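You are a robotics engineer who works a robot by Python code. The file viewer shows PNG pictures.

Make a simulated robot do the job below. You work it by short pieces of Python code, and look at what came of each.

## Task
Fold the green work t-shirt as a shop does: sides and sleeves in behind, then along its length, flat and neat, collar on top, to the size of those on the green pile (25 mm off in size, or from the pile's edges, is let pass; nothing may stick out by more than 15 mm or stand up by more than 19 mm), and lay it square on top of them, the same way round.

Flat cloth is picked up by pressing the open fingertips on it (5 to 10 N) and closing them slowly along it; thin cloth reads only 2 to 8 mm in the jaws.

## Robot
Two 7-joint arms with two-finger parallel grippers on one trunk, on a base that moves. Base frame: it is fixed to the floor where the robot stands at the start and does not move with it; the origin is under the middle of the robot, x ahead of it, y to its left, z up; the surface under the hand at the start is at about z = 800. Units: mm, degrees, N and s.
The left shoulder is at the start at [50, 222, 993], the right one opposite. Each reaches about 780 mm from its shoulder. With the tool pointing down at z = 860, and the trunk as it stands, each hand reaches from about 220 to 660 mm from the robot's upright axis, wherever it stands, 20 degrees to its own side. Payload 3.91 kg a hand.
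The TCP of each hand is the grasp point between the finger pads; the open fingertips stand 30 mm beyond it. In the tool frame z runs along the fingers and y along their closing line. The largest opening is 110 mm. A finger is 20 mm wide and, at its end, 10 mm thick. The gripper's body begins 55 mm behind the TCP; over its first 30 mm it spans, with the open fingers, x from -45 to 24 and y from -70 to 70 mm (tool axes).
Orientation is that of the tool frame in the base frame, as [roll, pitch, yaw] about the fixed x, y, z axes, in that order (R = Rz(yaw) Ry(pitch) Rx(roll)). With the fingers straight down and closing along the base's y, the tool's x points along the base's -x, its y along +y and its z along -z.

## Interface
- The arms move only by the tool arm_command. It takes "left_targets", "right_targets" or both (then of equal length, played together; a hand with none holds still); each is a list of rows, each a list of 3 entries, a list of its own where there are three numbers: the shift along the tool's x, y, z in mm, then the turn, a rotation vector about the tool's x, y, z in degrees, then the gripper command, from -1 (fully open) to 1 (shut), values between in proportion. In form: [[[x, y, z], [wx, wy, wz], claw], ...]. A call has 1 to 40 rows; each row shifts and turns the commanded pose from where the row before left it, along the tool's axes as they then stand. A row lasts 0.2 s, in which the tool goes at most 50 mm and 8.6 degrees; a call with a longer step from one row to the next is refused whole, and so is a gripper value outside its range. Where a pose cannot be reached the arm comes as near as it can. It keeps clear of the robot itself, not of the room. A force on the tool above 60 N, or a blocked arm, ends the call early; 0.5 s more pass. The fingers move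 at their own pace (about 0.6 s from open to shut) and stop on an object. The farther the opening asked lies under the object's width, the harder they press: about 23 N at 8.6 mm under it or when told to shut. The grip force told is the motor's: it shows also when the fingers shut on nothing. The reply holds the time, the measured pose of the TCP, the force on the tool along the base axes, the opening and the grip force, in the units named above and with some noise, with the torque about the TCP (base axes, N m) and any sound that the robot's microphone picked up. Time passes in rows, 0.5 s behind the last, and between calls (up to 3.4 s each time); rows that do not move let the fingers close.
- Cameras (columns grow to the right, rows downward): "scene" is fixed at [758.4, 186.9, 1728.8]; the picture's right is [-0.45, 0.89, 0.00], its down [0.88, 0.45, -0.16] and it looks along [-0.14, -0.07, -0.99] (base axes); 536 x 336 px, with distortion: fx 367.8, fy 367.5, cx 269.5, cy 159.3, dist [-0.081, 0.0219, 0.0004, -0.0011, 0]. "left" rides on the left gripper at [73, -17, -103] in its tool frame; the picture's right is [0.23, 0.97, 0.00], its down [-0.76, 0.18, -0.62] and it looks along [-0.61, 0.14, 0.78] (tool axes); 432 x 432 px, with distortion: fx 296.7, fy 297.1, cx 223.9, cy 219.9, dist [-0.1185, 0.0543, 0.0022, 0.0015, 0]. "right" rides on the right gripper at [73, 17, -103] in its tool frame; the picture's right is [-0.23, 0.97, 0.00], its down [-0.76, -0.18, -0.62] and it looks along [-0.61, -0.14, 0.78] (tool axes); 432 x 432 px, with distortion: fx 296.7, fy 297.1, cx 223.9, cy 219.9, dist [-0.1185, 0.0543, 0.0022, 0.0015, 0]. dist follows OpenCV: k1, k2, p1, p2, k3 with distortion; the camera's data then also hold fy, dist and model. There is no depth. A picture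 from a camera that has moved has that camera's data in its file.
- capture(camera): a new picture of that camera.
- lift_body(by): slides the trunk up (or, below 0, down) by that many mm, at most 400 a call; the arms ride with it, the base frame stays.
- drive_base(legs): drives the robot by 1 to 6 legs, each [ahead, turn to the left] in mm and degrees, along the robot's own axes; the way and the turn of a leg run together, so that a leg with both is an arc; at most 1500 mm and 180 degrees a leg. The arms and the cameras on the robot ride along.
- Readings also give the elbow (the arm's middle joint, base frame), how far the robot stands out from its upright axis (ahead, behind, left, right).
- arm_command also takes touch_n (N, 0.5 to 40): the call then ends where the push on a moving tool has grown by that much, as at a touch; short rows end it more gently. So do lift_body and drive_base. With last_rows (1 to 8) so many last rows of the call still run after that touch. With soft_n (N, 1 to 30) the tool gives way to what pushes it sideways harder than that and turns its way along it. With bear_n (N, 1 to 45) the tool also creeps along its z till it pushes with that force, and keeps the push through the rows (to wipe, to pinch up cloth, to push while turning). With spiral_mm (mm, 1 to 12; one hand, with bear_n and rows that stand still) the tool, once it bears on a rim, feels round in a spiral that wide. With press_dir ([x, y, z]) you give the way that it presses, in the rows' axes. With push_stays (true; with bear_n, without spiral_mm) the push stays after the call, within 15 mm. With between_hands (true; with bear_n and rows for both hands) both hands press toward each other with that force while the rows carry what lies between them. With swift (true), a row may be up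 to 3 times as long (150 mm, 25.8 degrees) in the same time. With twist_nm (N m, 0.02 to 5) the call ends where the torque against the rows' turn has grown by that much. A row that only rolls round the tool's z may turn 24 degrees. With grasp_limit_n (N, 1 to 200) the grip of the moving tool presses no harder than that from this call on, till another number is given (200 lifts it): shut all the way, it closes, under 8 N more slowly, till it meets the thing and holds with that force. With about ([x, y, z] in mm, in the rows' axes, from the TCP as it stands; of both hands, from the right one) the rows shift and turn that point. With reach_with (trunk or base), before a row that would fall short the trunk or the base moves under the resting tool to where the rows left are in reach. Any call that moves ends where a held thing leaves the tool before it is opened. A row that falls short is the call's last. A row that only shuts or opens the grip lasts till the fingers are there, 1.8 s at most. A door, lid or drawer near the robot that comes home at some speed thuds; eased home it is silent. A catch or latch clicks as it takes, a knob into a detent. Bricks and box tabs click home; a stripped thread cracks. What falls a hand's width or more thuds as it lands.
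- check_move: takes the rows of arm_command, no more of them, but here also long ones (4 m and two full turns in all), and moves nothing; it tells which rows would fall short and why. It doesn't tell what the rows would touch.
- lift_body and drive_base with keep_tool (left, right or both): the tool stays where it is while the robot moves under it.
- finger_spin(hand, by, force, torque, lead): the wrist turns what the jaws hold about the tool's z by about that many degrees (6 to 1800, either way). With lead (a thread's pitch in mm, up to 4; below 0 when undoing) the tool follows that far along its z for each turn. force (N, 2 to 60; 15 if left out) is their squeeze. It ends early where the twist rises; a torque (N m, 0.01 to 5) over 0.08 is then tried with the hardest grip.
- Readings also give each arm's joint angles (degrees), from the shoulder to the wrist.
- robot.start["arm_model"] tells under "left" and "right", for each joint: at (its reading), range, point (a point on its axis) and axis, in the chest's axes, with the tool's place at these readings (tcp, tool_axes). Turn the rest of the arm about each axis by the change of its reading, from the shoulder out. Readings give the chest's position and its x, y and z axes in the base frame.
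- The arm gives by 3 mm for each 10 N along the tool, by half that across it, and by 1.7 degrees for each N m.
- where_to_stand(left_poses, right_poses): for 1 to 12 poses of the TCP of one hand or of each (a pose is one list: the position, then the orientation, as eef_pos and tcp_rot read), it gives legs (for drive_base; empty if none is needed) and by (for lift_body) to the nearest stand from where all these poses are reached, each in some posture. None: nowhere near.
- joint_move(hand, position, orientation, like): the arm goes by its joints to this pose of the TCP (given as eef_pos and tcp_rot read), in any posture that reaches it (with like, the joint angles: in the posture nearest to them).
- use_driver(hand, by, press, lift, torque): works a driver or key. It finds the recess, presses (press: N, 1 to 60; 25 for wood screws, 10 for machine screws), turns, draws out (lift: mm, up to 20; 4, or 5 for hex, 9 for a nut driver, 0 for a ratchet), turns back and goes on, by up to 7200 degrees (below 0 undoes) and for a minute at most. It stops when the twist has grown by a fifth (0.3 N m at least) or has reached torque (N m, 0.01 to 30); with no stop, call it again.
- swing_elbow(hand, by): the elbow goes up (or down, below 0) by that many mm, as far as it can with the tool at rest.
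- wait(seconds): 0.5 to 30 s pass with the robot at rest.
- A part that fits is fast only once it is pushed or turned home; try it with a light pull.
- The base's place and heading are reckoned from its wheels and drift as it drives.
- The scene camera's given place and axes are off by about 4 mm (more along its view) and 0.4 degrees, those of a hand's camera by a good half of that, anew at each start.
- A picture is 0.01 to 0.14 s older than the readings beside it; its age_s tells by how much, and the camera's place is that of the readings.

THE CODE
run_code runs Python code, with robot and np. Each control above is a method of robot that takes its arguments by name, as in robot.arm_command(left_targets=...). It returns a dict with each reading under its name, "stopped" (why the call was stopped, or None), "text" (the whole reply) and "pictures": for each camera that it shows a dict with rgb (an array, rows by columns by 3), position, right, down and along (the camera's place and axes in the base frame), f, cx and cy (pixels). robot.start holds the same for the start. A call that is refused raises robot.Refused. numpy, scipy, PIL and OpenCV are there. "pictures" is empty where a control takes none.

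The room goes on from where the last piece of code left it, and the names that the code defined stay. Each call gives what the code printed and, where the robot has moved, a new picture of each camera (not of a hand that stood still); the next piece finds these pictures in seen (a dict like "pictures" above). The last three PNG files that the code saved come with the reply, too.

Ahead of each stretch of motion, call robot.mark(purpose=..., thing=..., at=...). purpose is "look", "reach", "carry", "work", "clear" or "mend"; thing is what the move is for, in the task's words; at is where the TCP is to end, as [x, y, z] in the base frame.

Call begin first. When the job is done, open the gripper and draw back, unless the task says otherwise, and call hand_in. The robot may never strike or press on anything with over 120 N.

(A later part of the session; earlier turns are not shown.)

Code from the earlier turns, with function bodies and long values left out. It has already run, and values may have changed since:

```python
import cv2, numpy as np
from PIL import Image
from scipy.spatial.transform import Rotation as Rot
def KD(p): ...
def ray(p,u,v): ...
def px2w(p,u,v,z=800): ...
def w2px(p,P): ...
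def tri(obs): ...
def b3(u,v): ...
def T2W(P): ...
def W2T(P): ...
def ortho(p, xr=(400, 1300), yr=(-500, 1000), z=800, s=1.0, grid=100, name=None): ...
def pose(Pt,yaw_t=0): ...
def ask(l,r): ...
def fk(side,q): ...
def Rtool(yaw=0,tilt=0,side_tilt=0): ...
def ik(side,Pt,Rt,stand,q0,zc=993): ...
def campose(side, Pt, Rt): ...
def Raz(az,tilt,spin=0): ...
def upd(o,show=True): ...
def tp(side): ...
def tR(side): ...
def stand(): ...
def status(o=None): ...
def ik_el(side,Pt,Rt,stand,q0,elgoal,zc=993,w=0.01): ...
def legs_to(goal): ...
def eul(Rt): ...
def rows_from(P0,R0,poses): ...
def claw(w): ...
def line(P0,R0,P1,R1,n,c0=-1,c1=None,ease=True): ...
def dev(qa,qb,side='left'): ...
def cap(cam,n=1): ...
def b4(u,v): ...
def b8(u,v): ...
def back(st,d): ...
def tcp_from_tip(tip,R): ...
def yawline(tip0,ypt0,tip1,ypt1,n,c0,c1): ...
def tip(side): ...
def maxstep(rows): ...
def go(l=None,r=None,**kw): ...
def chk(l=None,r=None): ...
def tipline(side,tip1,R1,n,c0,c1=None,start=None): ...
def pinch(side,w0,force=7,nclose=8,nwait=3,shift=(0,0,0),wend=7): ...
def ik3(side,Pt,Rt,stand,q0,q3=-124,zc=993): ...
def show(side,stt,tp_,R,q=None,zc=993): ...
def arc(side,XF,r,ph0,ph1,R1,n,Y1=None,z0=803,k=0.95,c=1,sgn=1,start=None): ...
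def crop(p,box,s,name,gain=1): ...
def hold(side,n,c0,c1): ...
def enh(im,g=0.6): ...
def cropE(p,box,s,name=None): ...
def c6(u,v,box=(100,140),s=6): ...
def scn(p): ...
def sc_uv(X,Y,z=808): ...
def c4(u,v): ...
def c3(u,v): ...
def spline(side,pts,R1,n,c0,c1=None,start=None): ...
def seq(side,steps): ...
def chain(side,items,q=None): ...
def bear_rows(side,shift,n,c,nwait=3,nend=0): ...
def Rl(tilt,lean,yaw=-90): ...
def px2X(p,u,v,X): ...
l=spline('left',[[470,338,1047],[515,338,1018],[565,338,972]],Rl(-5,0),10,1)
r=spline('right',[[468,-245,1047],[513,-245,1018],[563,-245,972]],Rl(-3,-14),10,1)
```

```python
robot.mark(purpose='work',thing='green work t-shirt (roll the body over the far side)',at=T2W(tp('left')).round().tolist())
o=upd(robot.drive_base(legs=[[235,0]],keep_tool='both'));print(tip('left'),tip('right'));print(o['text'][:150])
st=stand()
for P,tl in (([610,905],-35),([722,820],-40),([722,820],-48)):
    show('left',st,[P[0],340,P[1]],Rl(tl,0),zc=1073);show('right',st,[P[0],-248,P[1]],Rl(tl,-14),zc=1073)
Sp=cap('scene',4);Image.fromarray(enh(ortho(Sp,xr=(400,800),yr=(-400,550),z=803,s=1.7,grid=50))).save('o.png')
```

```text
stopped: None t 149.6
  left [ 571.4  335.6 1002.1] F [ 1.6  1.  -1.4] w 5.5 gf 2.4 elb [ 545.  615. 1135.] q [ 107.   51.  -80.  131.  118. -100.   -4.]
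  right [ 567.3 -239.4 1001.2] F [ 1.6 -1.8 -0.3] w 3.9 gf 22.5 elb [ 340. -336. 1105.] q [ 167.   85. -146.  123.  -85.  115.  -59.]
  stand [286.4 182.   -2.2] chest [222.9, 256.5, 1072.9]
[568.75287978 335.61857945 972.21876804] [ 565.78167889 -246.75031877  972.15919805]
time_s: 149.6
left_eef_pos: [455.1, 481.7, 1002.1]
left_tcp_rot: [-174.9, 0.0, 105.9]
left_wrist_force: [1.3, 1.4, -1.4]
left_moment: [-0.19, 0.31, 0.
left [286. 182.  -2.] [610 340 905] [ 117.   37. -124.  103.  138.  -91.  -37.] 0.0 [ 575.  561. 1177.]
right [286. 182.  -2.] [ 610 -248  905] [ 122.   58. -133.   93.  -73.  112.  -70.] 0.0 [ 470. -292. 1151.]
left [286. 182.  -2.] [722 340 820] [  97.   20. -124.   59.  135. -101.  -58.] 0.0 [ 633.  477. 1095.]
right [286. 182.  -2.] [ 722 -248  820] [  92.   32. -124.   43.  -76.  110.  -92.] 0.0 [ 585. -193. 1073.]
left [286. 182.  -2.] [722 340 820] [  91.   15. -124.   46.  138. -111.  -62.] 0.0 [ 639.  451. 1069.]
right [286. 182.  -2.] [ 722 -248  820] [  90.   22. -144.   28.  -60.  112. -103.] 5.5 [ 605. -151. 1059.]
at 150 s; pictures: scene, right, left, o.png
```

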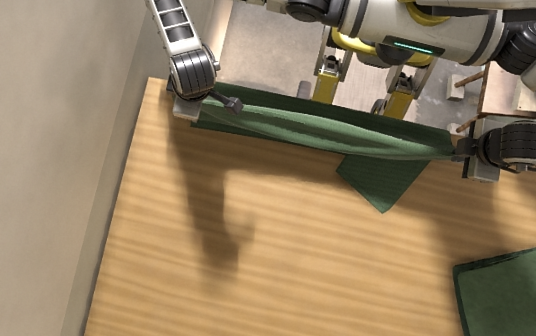

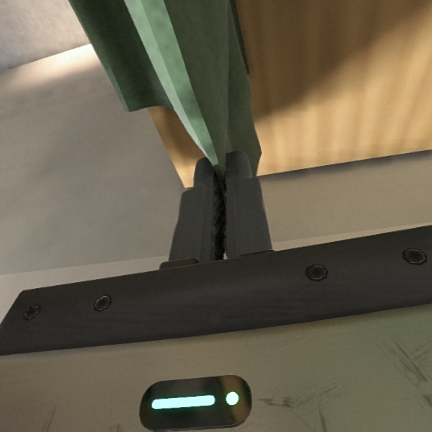

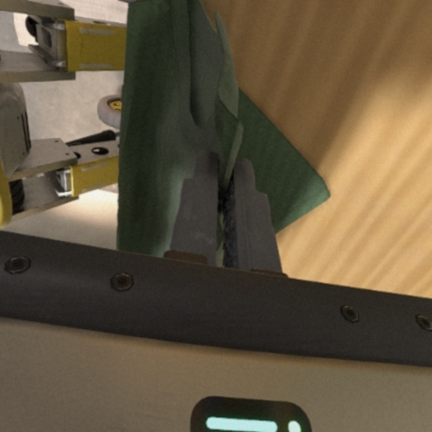

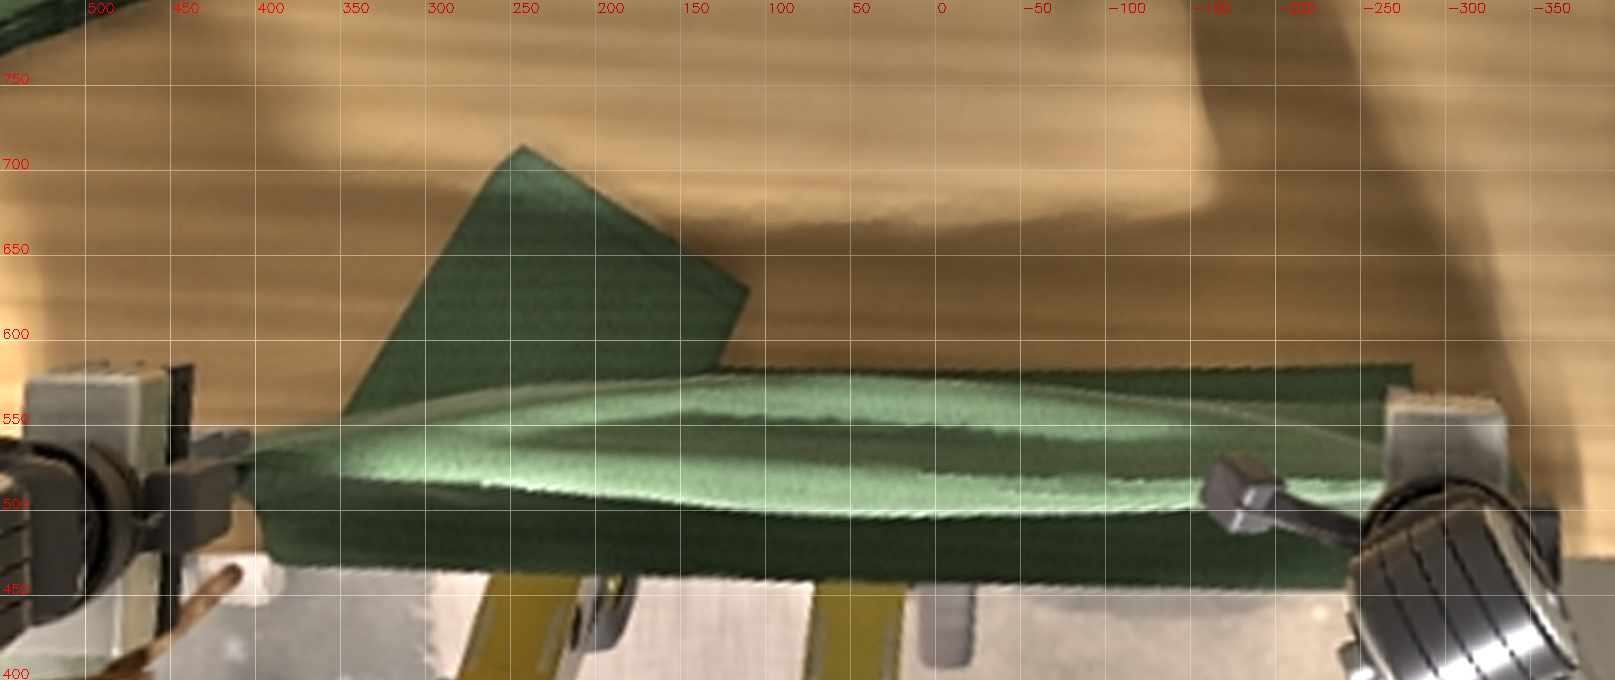

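```python
l=tipline('left',[618,340,912],Rl(-36,0),7,1);r=tipline('right',[614,-249,912],Rl(-34,-14),7,1)
if chk(l,r):
    go(l,r)
    Sp=cap('scene',4);Image.fromarray(enh(ortho(Sp,xr=(400,800),yr=(-400,550),z=803,s=1.7,grid=50))).save('o.png')
    Rp=cap('right',3);Lp=cap('left',3);cropE(Rp,(0,0,432,280),3,'r.png');cropE(Lp,(0,0,432,280),3,'l.png')
```

```text
L (np.float64(16.4), np.float64(5.5))
R (np.float64(16.1), np.float64(5.51))
every row is in reach
stopped: None t 152.4
  left [634.6 339.5 937. ] F [ 1.4 -0.1 -2. ] w 5.5 gf 2.3 elb [ 586.  580. 1086.] q [  93.   42.  -90.  100.  124. -108.  -24.]
  right [ 630.4 -241.6  935.8] F [0.1 0.9 0.7] w 3.9 gf 23.6 elb [ 469. -287. 1162.] q [ 124.   57. -136.   92.  -72.  110.  -71.]
  stand [286.5 182.   -2.2] chest [223.0, 256.5, 1075.7]
at 153 s; pictures: scene, right, left, o.png, r.png, l.png
```

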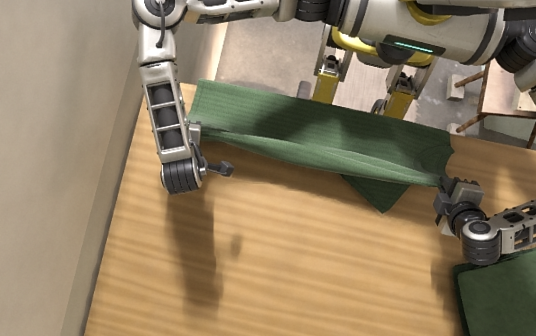

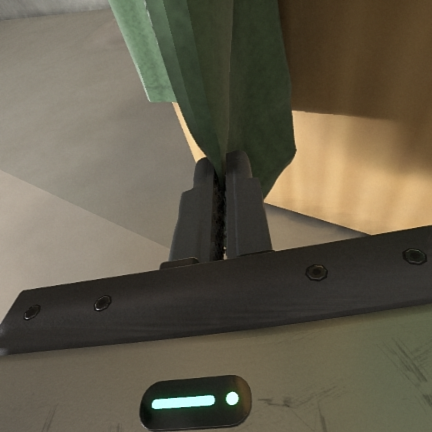

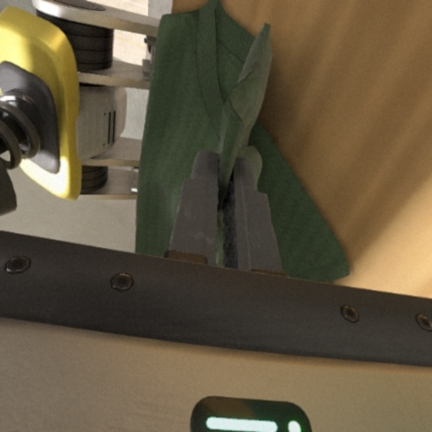

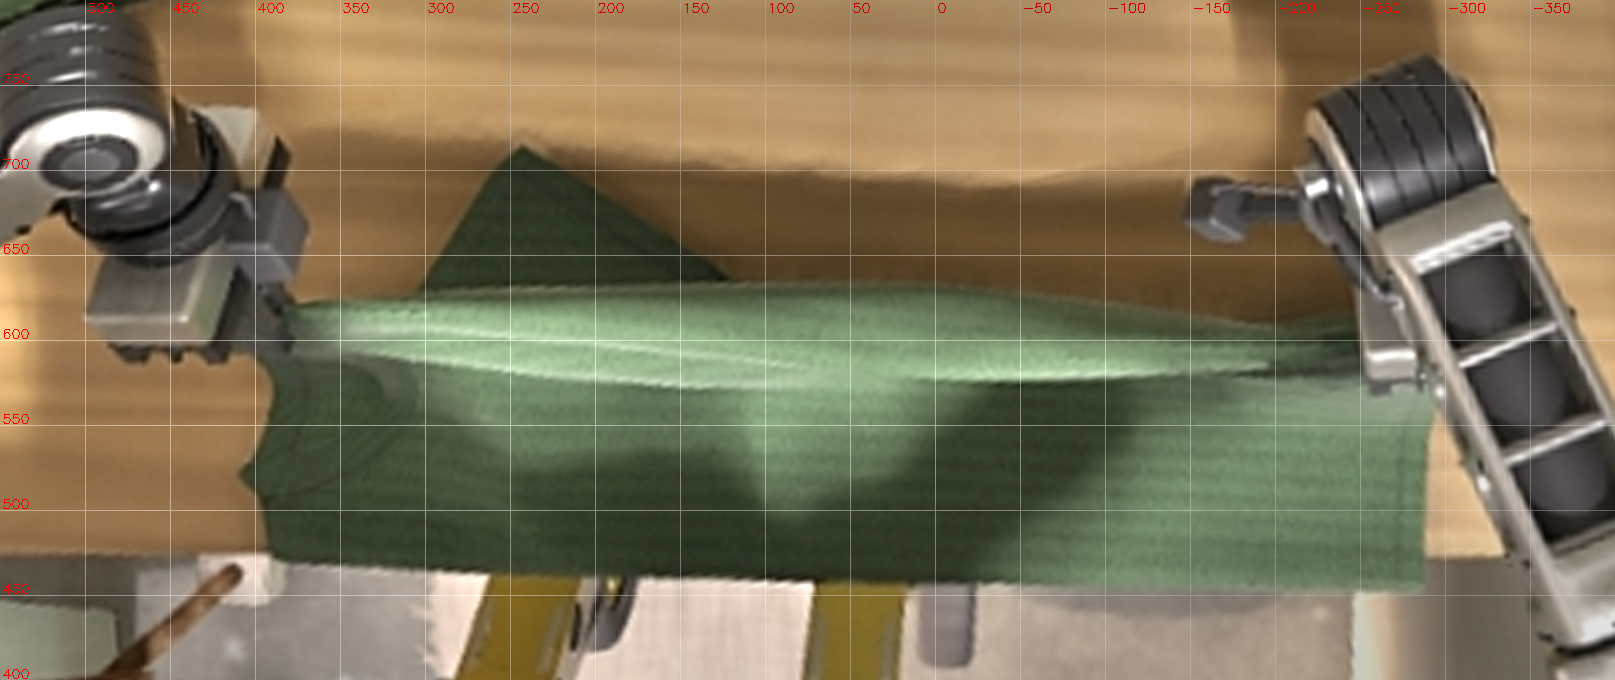

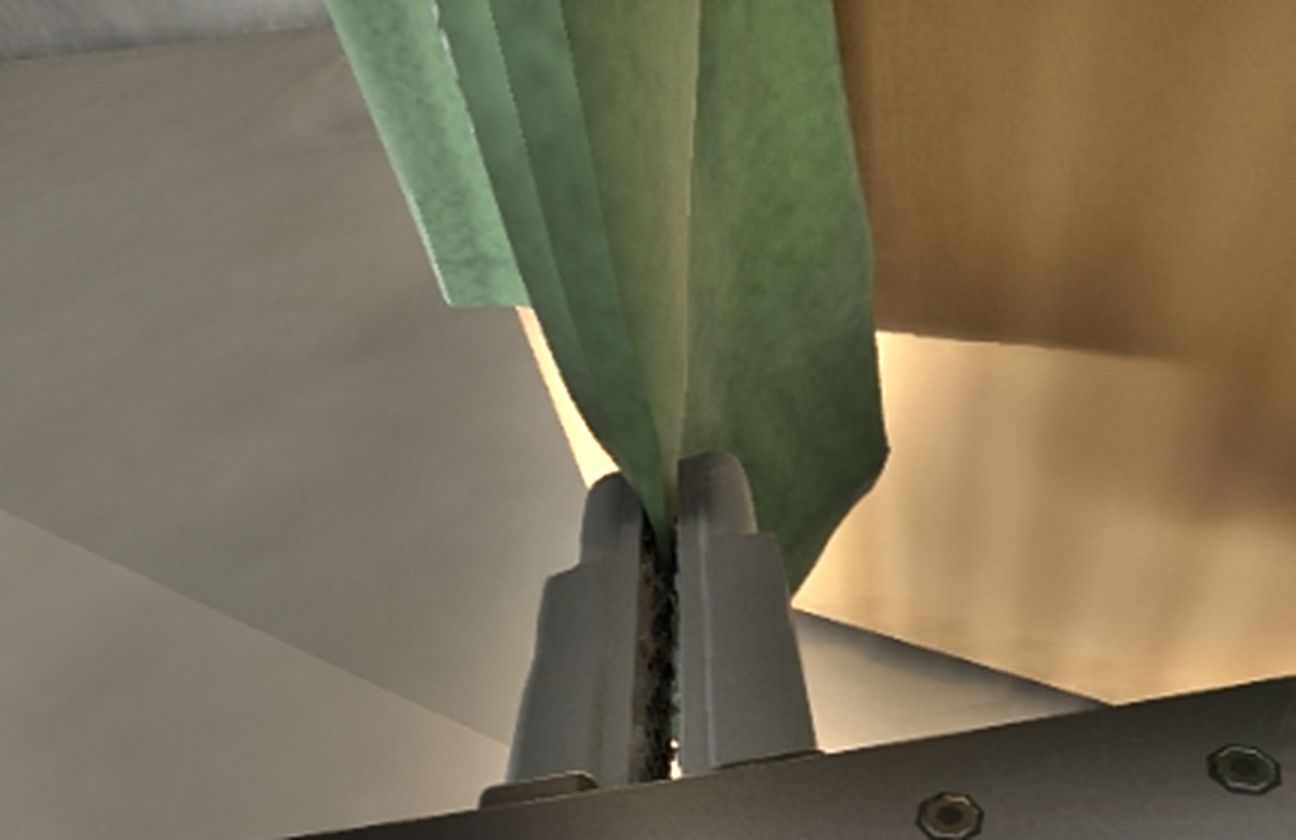

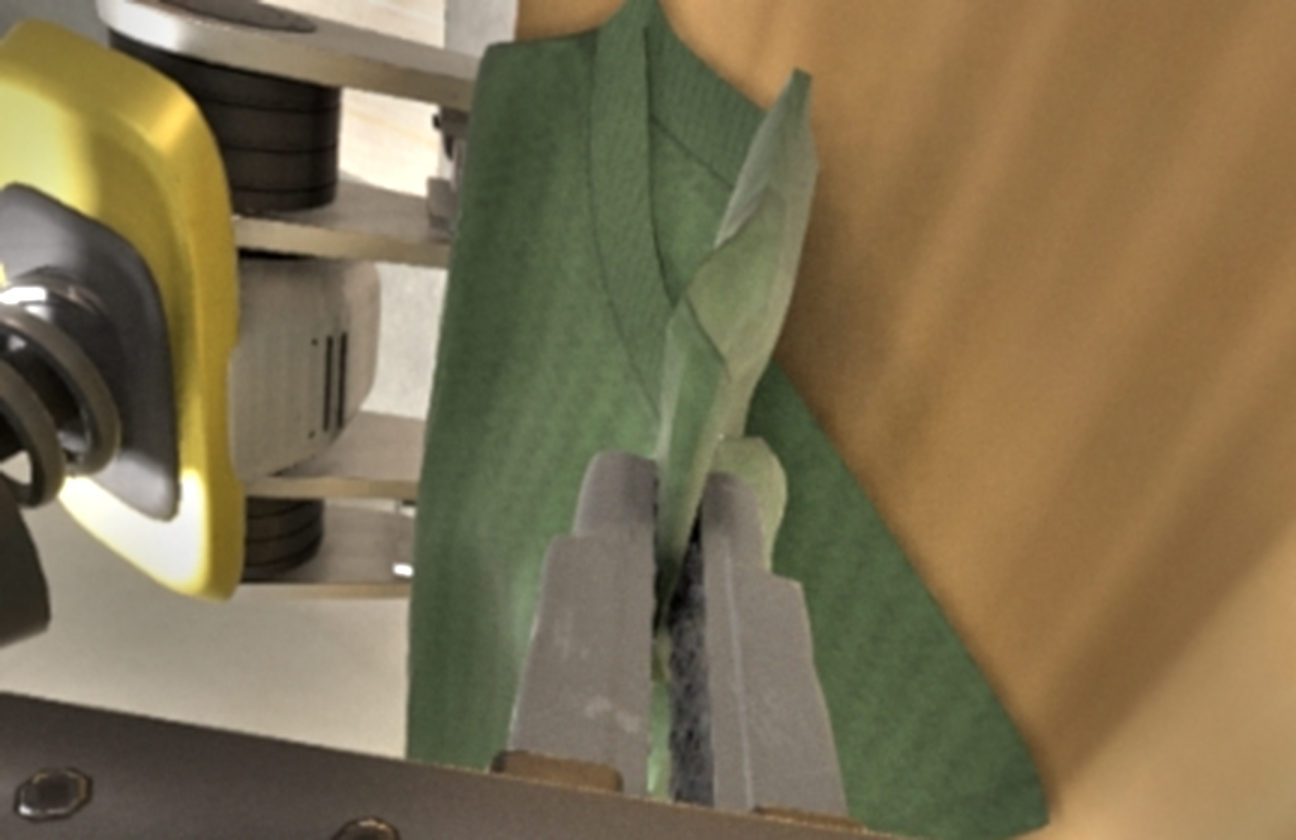

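```python
l=spline('left',[[645,340,884],[685,340,858],[712,340,832]],Rl(-42,0),9,1);r=spline('right',[[642,-249,884],[683,-249,858],[710,-249,832]],Rl(-40,-10),9,1)
if chk(l,r):
    go(l,r)
    Sp=cap('scene',4);Image.fromarray(enh(ortho(Sp,xr=(400,850),yr=(-400,550),z=808,s=1.7,grid=50))).save('o.png')
    Rp=cap('right',3);Lp=cap('left',3);cropE(Rp,(0,0,432,280),3,'r.png');cropE(Lp,(0,0,432,280),3,'l.png')
```

```text
L (np.float64(17.2), np.float64(0.82))
R (np.float64(17.2), np.float64(0.95))
every row is in reach
stopped: None t 155.6
  left [731.4 341.  853.4] F [ 0.3  1.9 -0.2] w 5.5 gf 2.9 elb [ 626.  500. 1059.] q [  88.   25. -104.   62.  122. -110.  -50.]
  right [ 728.8 -243.8  854.7] F [ 1.4 -3.4  0.5] w 3.9 gf 23.2 elb [ 577. -202. 1094.] q [  98.   34. -133.   46.  -66.  108.  -92.]
  stand [286.5 182.   -2.2] chest [223.1, 256.5, 1072.7]
at 156 s; pictures: scene, right, left, o.png, r.png, l.png
```

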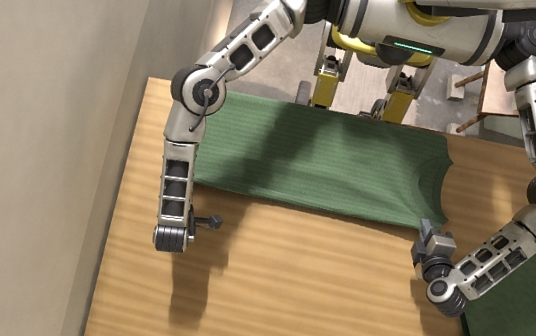

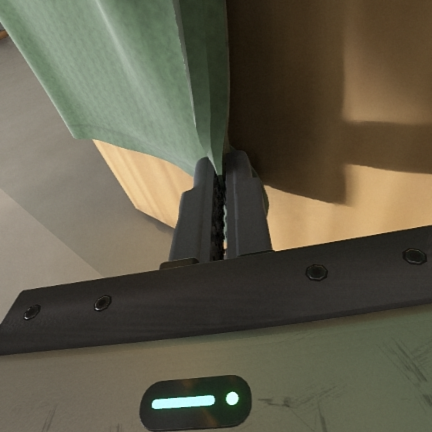

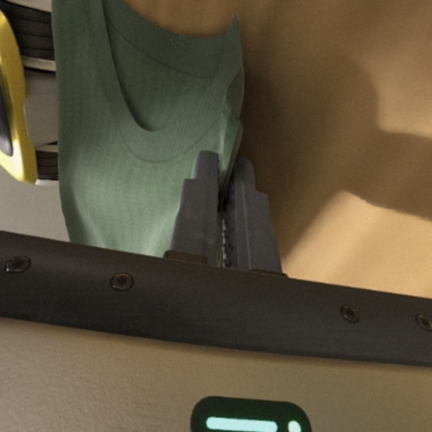

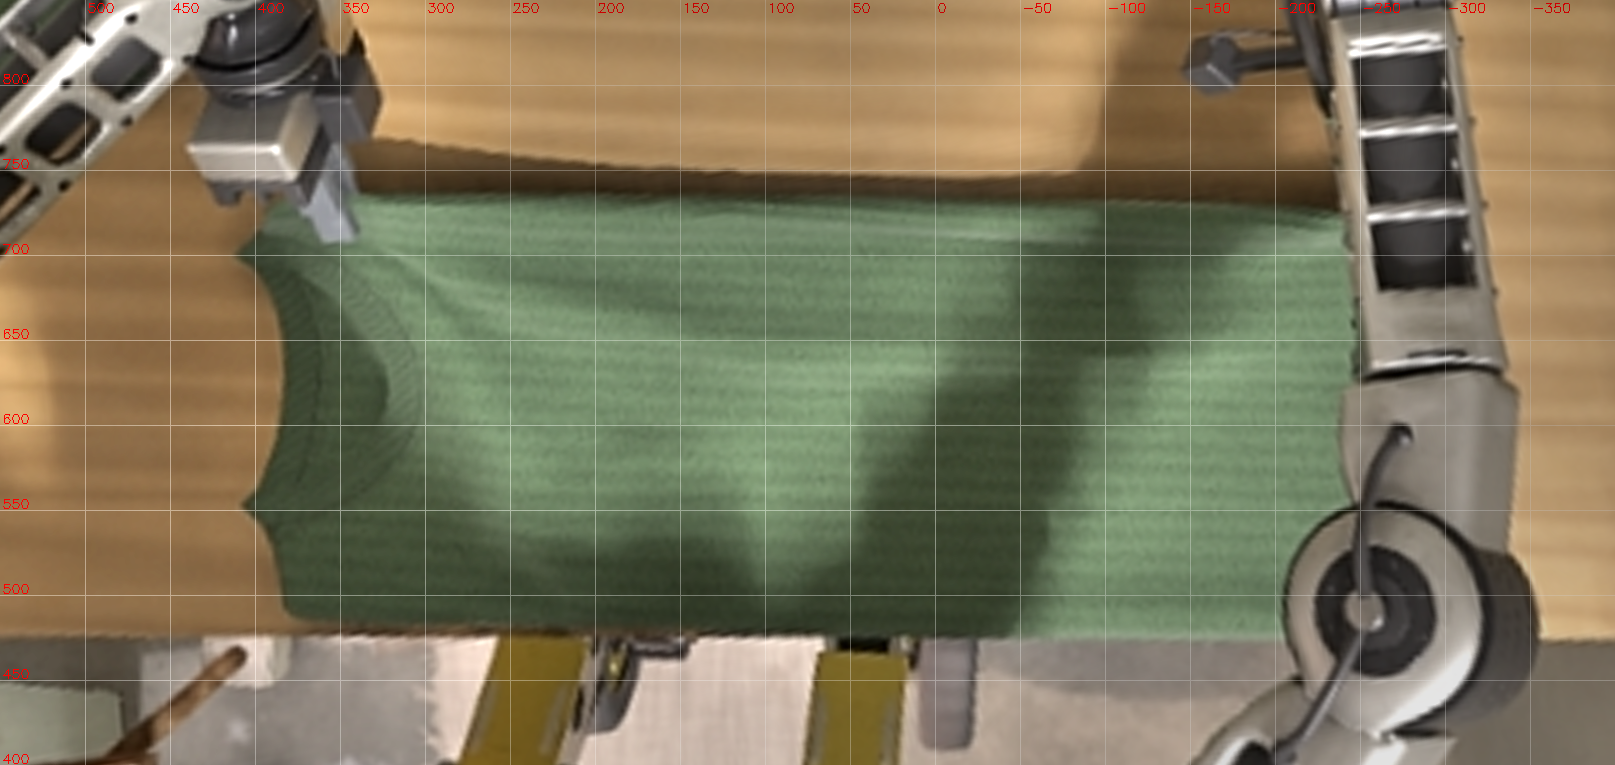

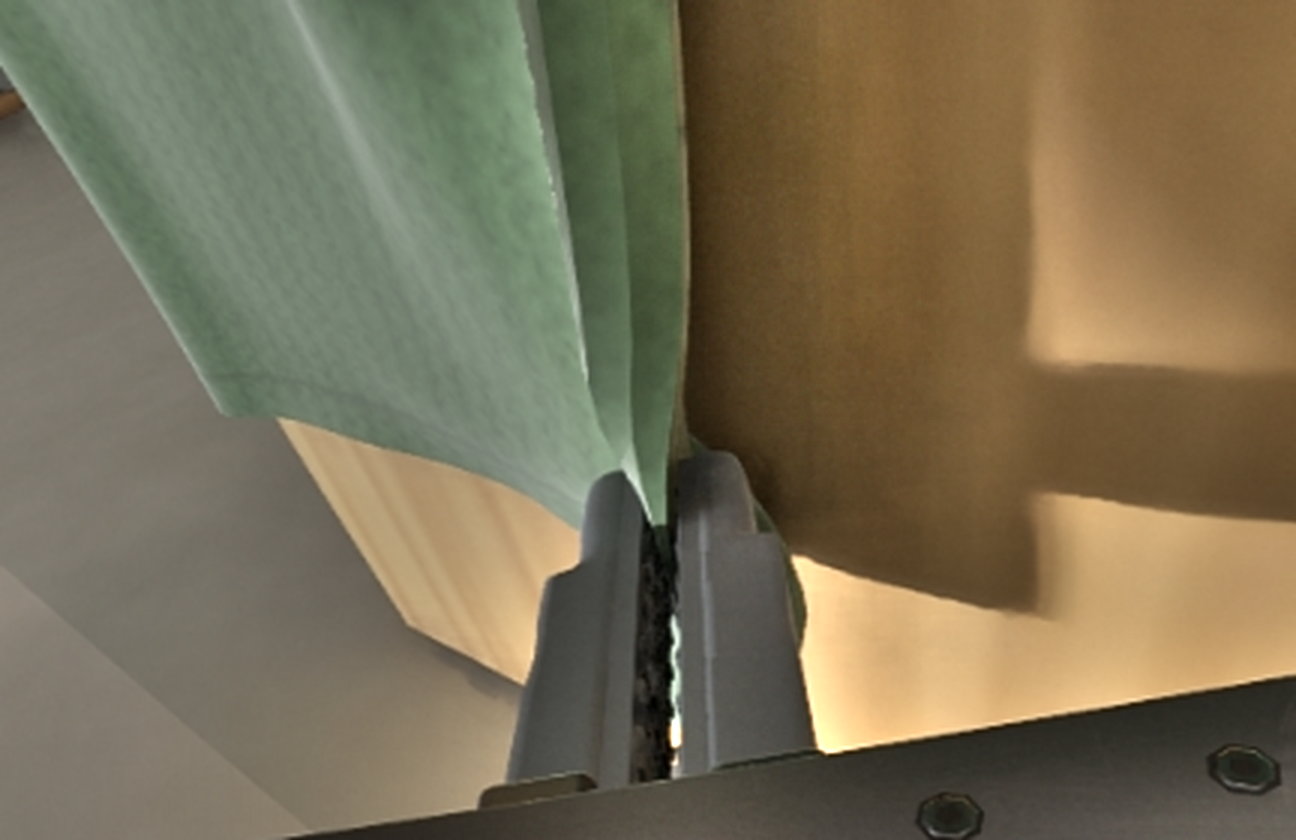

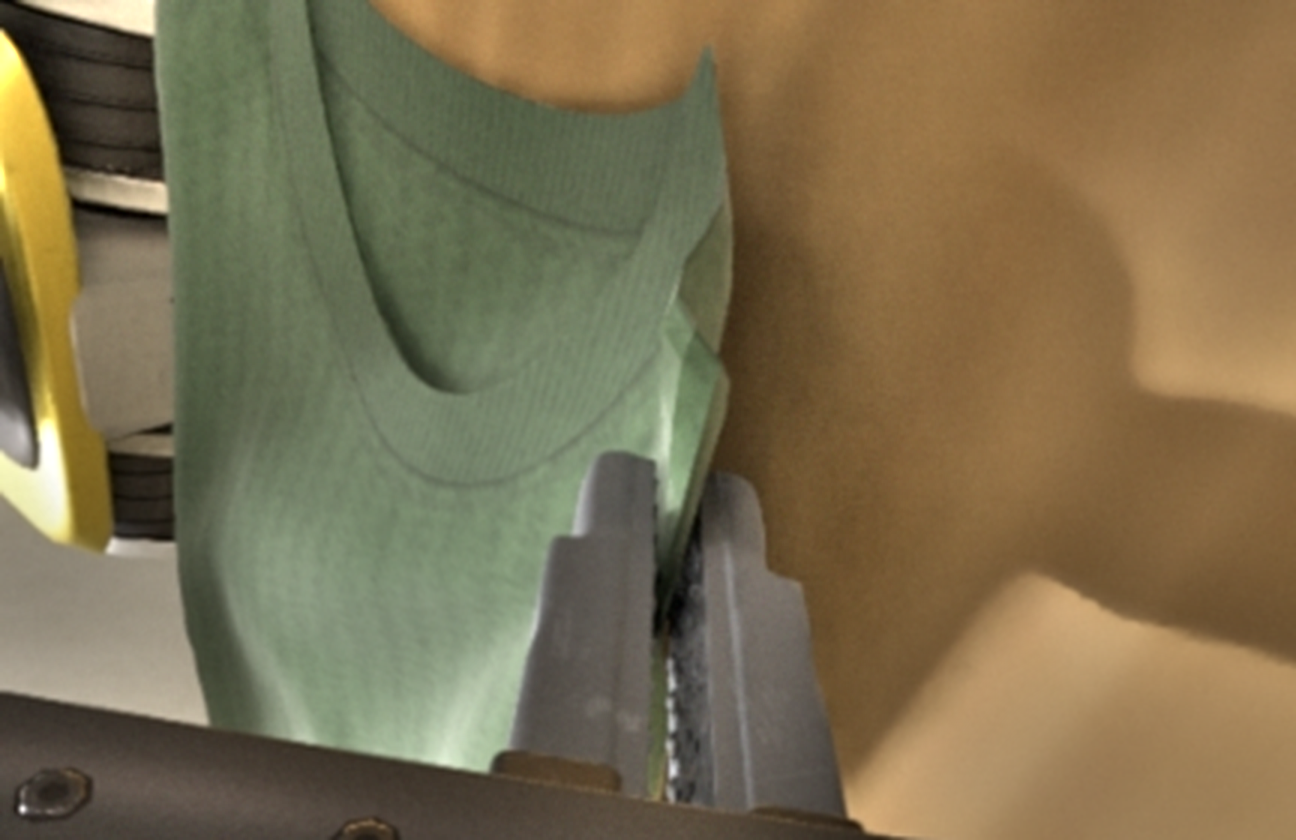

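```python
RL,RR=Rl(-44,0),Rl(-41,-8)
l=seq('left',[([719,340,819],RL,3,0),([721,340,820],RL,2,22),([768,340,822],Rl(-34,0),4,22),([775,320,900],Rl(-10,0),4,40)])
r=seq('right',[([718,-249,819],RR,3,0),([720,-249,820],RR,2,22),([765,-249,822],Rl(-26,-8),4,22),([765,-215,900],Rl(-5,-5),4,40)])
if chk(l,r):
    robot.mark(purpose='clear',thing='green work t-shirt (folded edge)',at=T2W(l[-1][0]).round().tolist())
    go(l,r)
    Sp=cap('scene',4);Image.fromarray(enh(ortho(Sp,xr=(400,850),yr=(-400,550),z=808,s=1.7,grid=50))).save('o.png')
    Rp=cap('right',3);Lp=cap('left',3);cropE(Rp,(0,0,432,280),3,'r.png');cropE(Lp,(0,0,432,280),3,'l.png')
```

```text
L (np.float64(21.7), np.float64(6.0))
R (np.float64(22.3), np.float64(5.3))
every row is in reach
stopped: None t 159.5
  left [781.2 319.3 930. ] F [ 2.4 -0.1 -0.7] w 39.8 gf 0.1 elb [ 612.  525. 1126.] q [ 102.   30. -101.   78.  109.  -94.  -41.]
  right [ 768.2 -211.9  930.8] F [-0.4  0.6 -0.5] w 39.8 gf 0.0 elb [ 506. -266. 1151.] q [ 116.   50. -122.   76.  -75.   88.  -72.]
  stand [286.5 182.   -2.2] chest [223.4, 256.6, 1073.8]
at 159 s; pictures: scene, right, left, o.png, r.png, l.png
```

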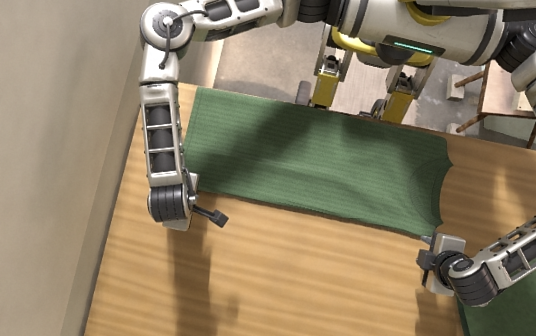

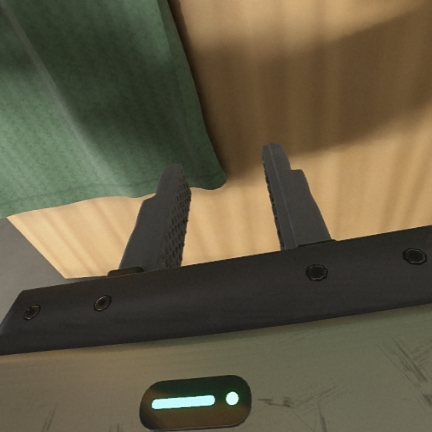

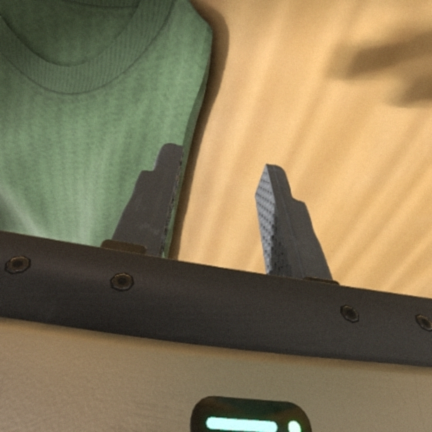

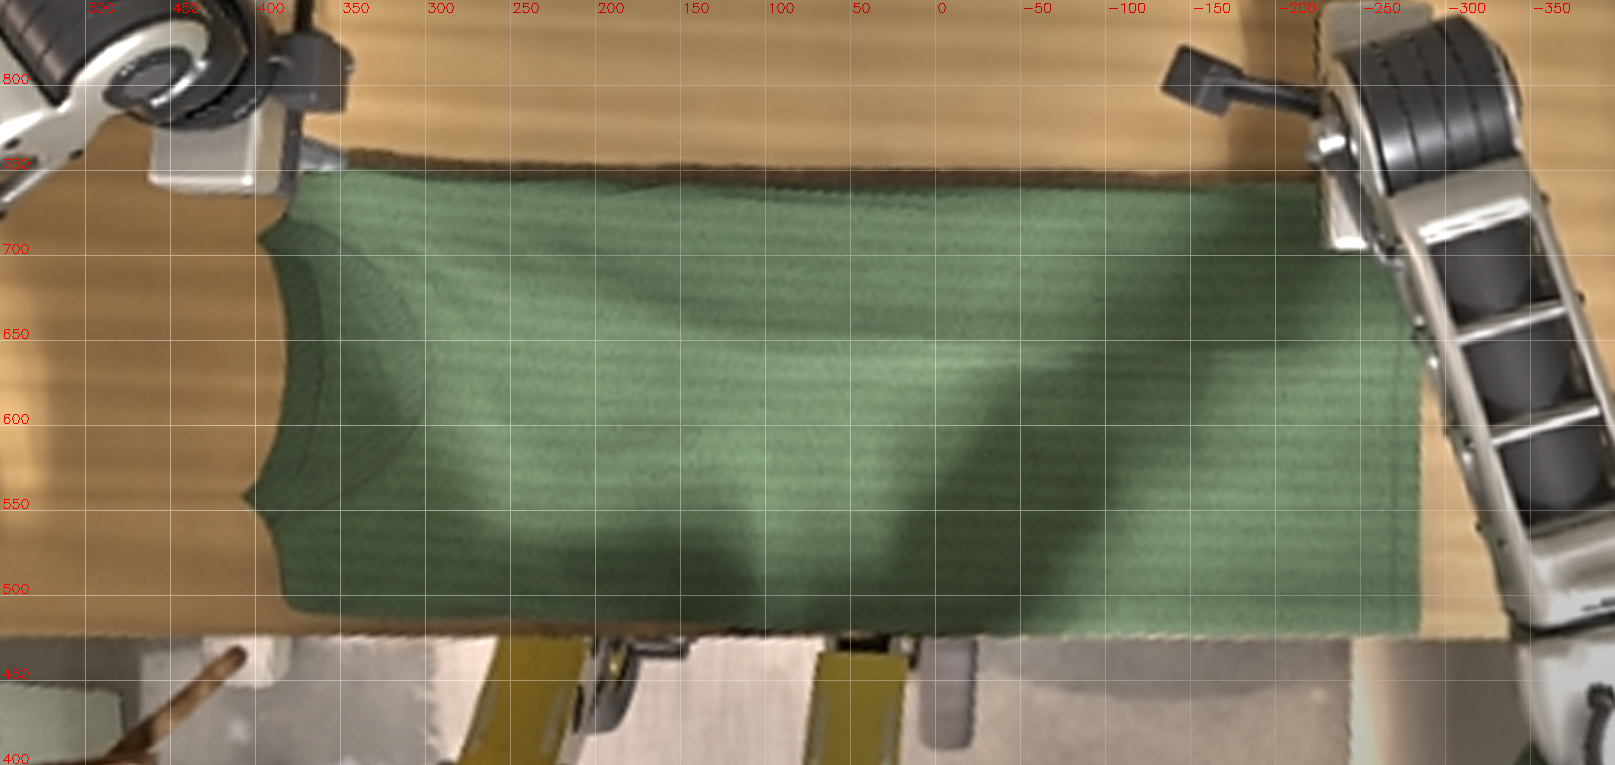

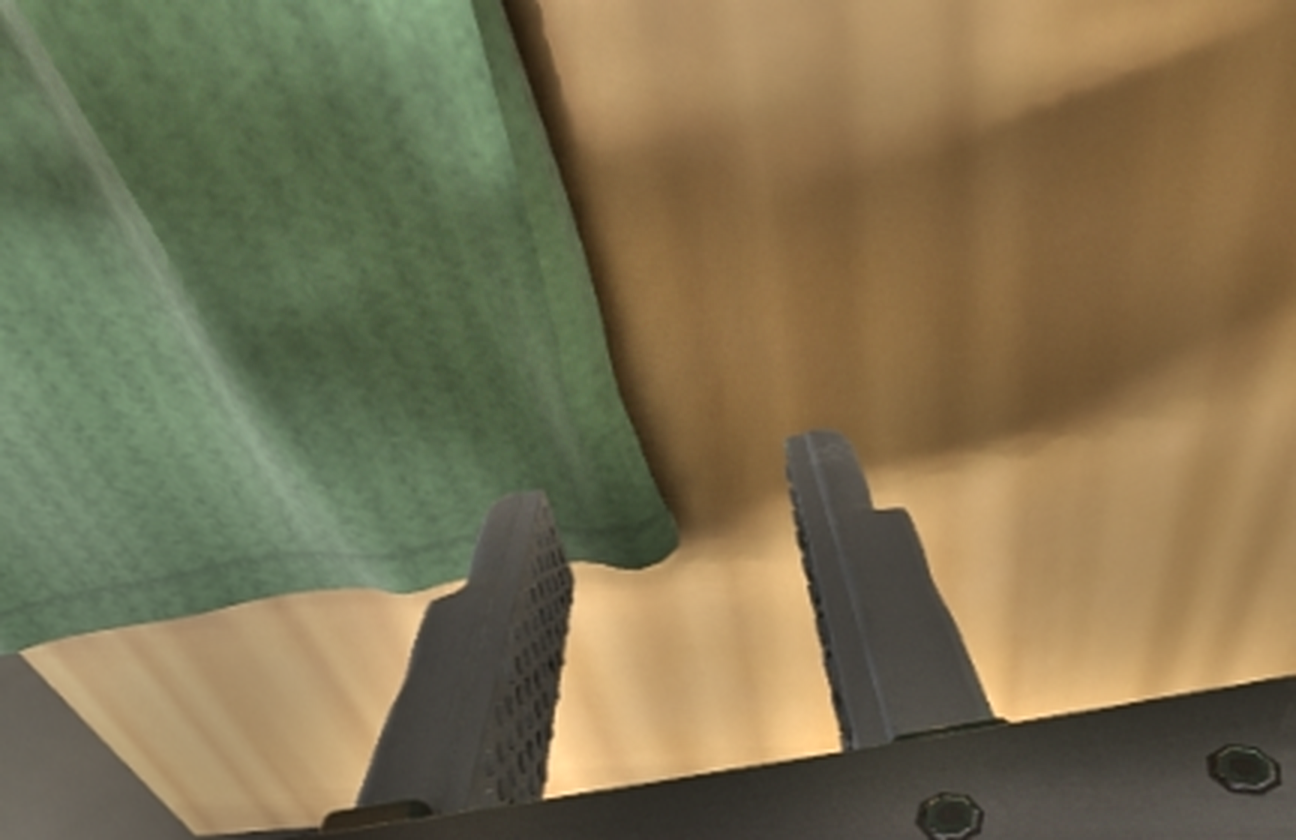

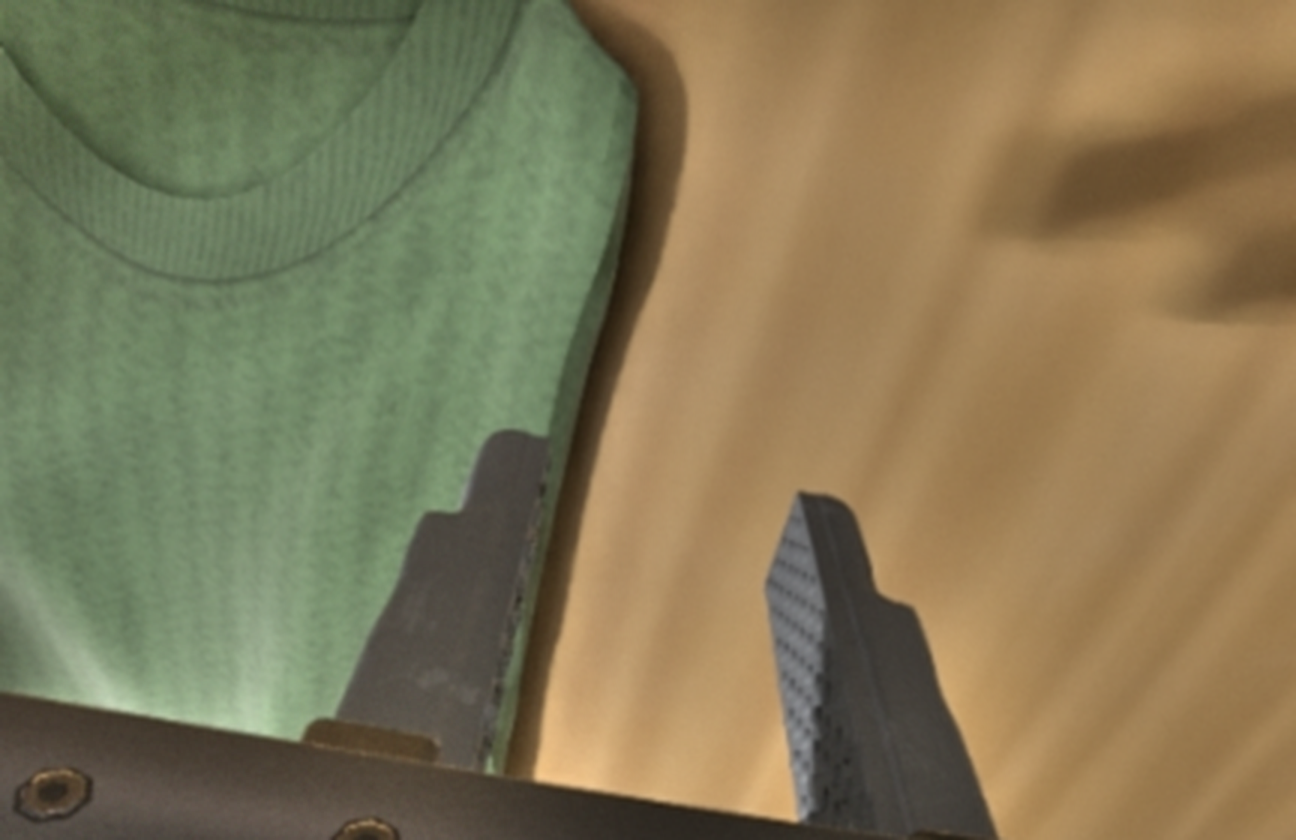

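```python
PA=23.0
U=np.array([-np.sin(np.radians(PA)),np.cos(np.radians(PA)),0]);V=np.array([np.cos(np.radians(PA)),np.sin(np.radians(PA)),0])
def Rf(az,theta,phi,yaw=180):
    return Rot.from_euler('z',az,degrees=True).as_matrix()@Rot.from_euler('x',theta,degrees=True).as_matrix()@Rtool(yaw,phi)
F0=np.array([939,490,0.])
def lay(s,z,side): return (F0+U*s+V*(103 if side=='left' else -103)+[0,0,z]).round().tolist()
for phi,zc,sp,s1,s2 in ((30,1130,(110,200,-25),(345,480,25),(345,480,-22)),(30,1130,(130,230,-32),(345,500,20),(345,500,-28))):
    print(phi,zc,sp,s1,s2)
    for side,X,q in (('left',703,[110,30,-110,80,110,-80,-130]),('right',497,[110,40,-120,100,-70,70,40])):
        chain(side,[(sp,1073,[X,42,808],Rf(0,0,phi)),(sp,zc,[X,42,1175],Rf(0,0,phi)),(s1,zc,lay(385,1175,side),Rf(PA,0,phi)),(s1,zc,lay(230,1030,side),Rf(PA,15,phi)),(s2,zc,lay(230,1030,side),Rf(PA,15,phi)),(s2,zc,lay(80,870,side),Rf(PA,40,phi)),(s2,zc,lay(28,850,side),Rf(PA,48,phi)),(s2,zc,lay(-15,855,side),Rf(PA,40,phi))],q)
```

```text
30 1130 (110, 200, -25) (345, 480, 25) (345, 480, -22)
  l [110 200 -25] 1073 [703, 42, 808] [  95.   15. -112.   75.   68.  -70.  -86.] 0.0 [ 539.  311. 1088.]
  l [110 200 -25] 1130 [703, 42, 1175] [ 128.    8. -112.   56.  101.  -88. -113.] 0.0 [ 476.  299. 1306.]
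  l [345 480  25] 1130 [883.0, 885.0, 1175.0] [ 123.   12. -112.   45.  109.  -77. -152.] 0.0 [ 504.  849. 1286.]
  l [345 480  25] 1130 [944.0, 742.0, 1030.0] [ 106.  -15. -112.   32.   90.  -77. -139.] 0.0 [ 584.  732. 1203.]
  l [345 480 -22] 1130 [944.0, 742.0, 1030.0] [ 121.   69. -112.  103.   69. -100. -111.] 0.0 [ 680.  876. 1188.]
  l [345 480 -22] 1130 [1003.0, 604.0, 870.0] [  88.   23. -112.   56.   63. -100. -111.] 0.0 [ 772.  655. 1111.]
  l [345 480 -22] 1130 [1023.0, 556.0, 850.0] [  77.   -4. -112.    8.   58.  -94. -132.] 7.5 [ 726.  525. 1054.]
  l [345 480 -22] 1130 [1040.0, 516.0, 855.0] [  79.   -5. -111.    8.   62.  -89. -129.] 17.3 [ 725.  517. 1067.]
  r [110 200 -25] 1073 [497, 42, 808] [  97.   18. -112.  117. -125.   64.   87.] 0.0 [ 291. -210. 1101.]
  r [110 200 -25] 1130 [497, 42, 1175] [ 150.   17. -112.  100.  -57.   63.   50.] 0.0 [ 170. -148. 1378.]
  r [345 480  25] 1130 [694.0, 804.0, 1175.0] [ 144.  -18. -112.   59.  -55.   79.   71.] 0.0 [ 591.  473. 1348.]
  r [345 480  25] 1130 [754.0, 661.0, 1030.0] [ 128.   24. -112.  117.  -94.   58.  102.] 0.0 [ 733.  302. 1294.]
  r [345 480 -22] 1130 [754.0, 661.0, 1030.0] [110. -20. -90.  81. -91.  55.  66.] 18.5 [ 592.  271. 1221.]
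  r [345 480 -22] 1130 [813.0, 523.0, 870.0] [  90.    1. -112.   78.  -56.   24.   21.] 0.0 [ 590.  158. 1121.]
  r [345 480 -22] 1130 [833.0, 476.0, 850.0] [  84.    5. -112.   69.  -29.   30.  -10.] 0.0 [ 579.  137. 1090.]
  r [345 480 -22] 1130 [850.0, 436.0, 855.0] [  87.    7. -112.   69.  -38.   33.   -4.] 0.0 [ 576.  127. 1107.]
30 1130 (130, 230, -32) (345, 500, 20) (345, 500, -28)
  l [130 230 -32] 1073 [703, 42, 808] [  95.   21. -112.   82.   67.  -74.  -79.] 0.0 [ 578.  315. 1091.]
  l [130 230 -32] 1130 [703, 42, 1175] [ 130.   14. -112.   63.  100.  -91. -105.] 0.0 [ 514.  314. 1311.]
  l [345 500  20] 1130 [883.0, 885.0, 1175.0] [ 126.   21. -112.   57.  105.  -78. -144.] 0.0 [ 506.  888. 1293.]
  l [345 500  20] 1130 [944.0, 742.0, 1030.0] [ 109.   -7. -112.   45.   88.  -79. -130.] 0.0 [ 598.  770. 1217.]
  l [345 500 -28] 1130 [944.0, 742.0, 1030.0] [ 123.   76. -112.  108.   67. -105. -109.] 0.0 [ 697.  887. 1173.]
  l [345 500 -28] 1130 [1003.0, 604.0, 870.0] [  88.   31. -112.   63.   63. -102. -107.] 0.0 [ 791.  668. 1115.]
  l [345 500 -28] 1130 [1023.0, 556.0, 850.0] [  78.    6. -112.   19.   60.  -99. -126.] 0.0 [ 755.  547. 1062.]
  l [345 500 -28] 1130 [1040.0, 516.0, 855.0] [  79.   -1. -112.    8.   64.  -92. -127.] 7.9 [ 739.  517. 1066.]
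  r [130 230 -32] 1073 [497, 42, 808] [  97.   17. -112.  117. -125.   61.   81.] 0.0 [ 262. -197. 1102.]
  r [130 230 -32] 1130 [497, 42, 1175] [ 150.   16. -112.  100.  -54.   61.   43.] 0.0 [ 148. -120. 1379.]
  r [345 500  20] 1130 [694.0, 804.0, 1175.0] [ 147.  -20. -112.   61.  -52.   76.   69.] 0.0 [ 575.  473. 1355.]
  r [345 500  20] 1130 [754.0, 661.0, 1030.0] [ 128.   22. -112.  116.  -93.   55.   99.] 0.0 [ 714.  300. 1299.]
  r [345 500 -28] 1130 [754.0, 661.0, 1030.0] [110. -20. -90.  83. -89.  52.  62.] 27.5 [ 568.  266. 1223.]
  r [345 500 -28] 1130 [813.0, 523.0, 870.0] [  89.   -5. -112.   73.  -46.   28.    9.] 0.0 [ 565.  180. 1118.]
  r [345 500 -28] 1130 [833.0, 476.0, 850.0] [  83.   -2. -112.   61.  -25.   37.  -15.] 0.0 [ 557.  166. 1086.]
  r [345 500 -28] 1130 [850.0, 436.0, 855.0] [  86.   -0. -112.   60.  -33.   39.  -12.] 0.0 [ 555.  158. 1102.]
at 159 s; pictures: none, as the robot has not moved
```

```python
status()
SC=cap('scene',6);L=cap('left',3);Rr=cap('right',3)
im=ortho(scn(SC),(400,1150),(-420,900),z=805,s=1.0,name='o.png')
Image.fromarray(np.hstack([enh(L['rgb']),enh(Rr['rgb'])])).resize((1728,864),Image.LANCZOS).save('h.png')
Image.fromarray(SC['rgb']).resize((1608,1008),Image.LANCZOS).save('s.png')
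```

```text
left [781.2 319.3 930. ] F [ 2.4 -0.1 -0.7] w 39.8 gf 0.1 elb [ 612.  525. 1126.] q [ 102.   30. -101.   78.  109.  -94.  -41.]
  right [ 768.2 -211.9  930.8] F [-0.4  0.6 -0.5] w 39.8 gf 0.0 elb [ 506. -266. 1151.] q [ 116.   50. -122.   76.  -75.   88.  -72.]
  stand [286.5 182.   -2.2] chest [223.4, 256.6, 1073.8]
at 159 s; pictures: o.png, h.png, s.png
```

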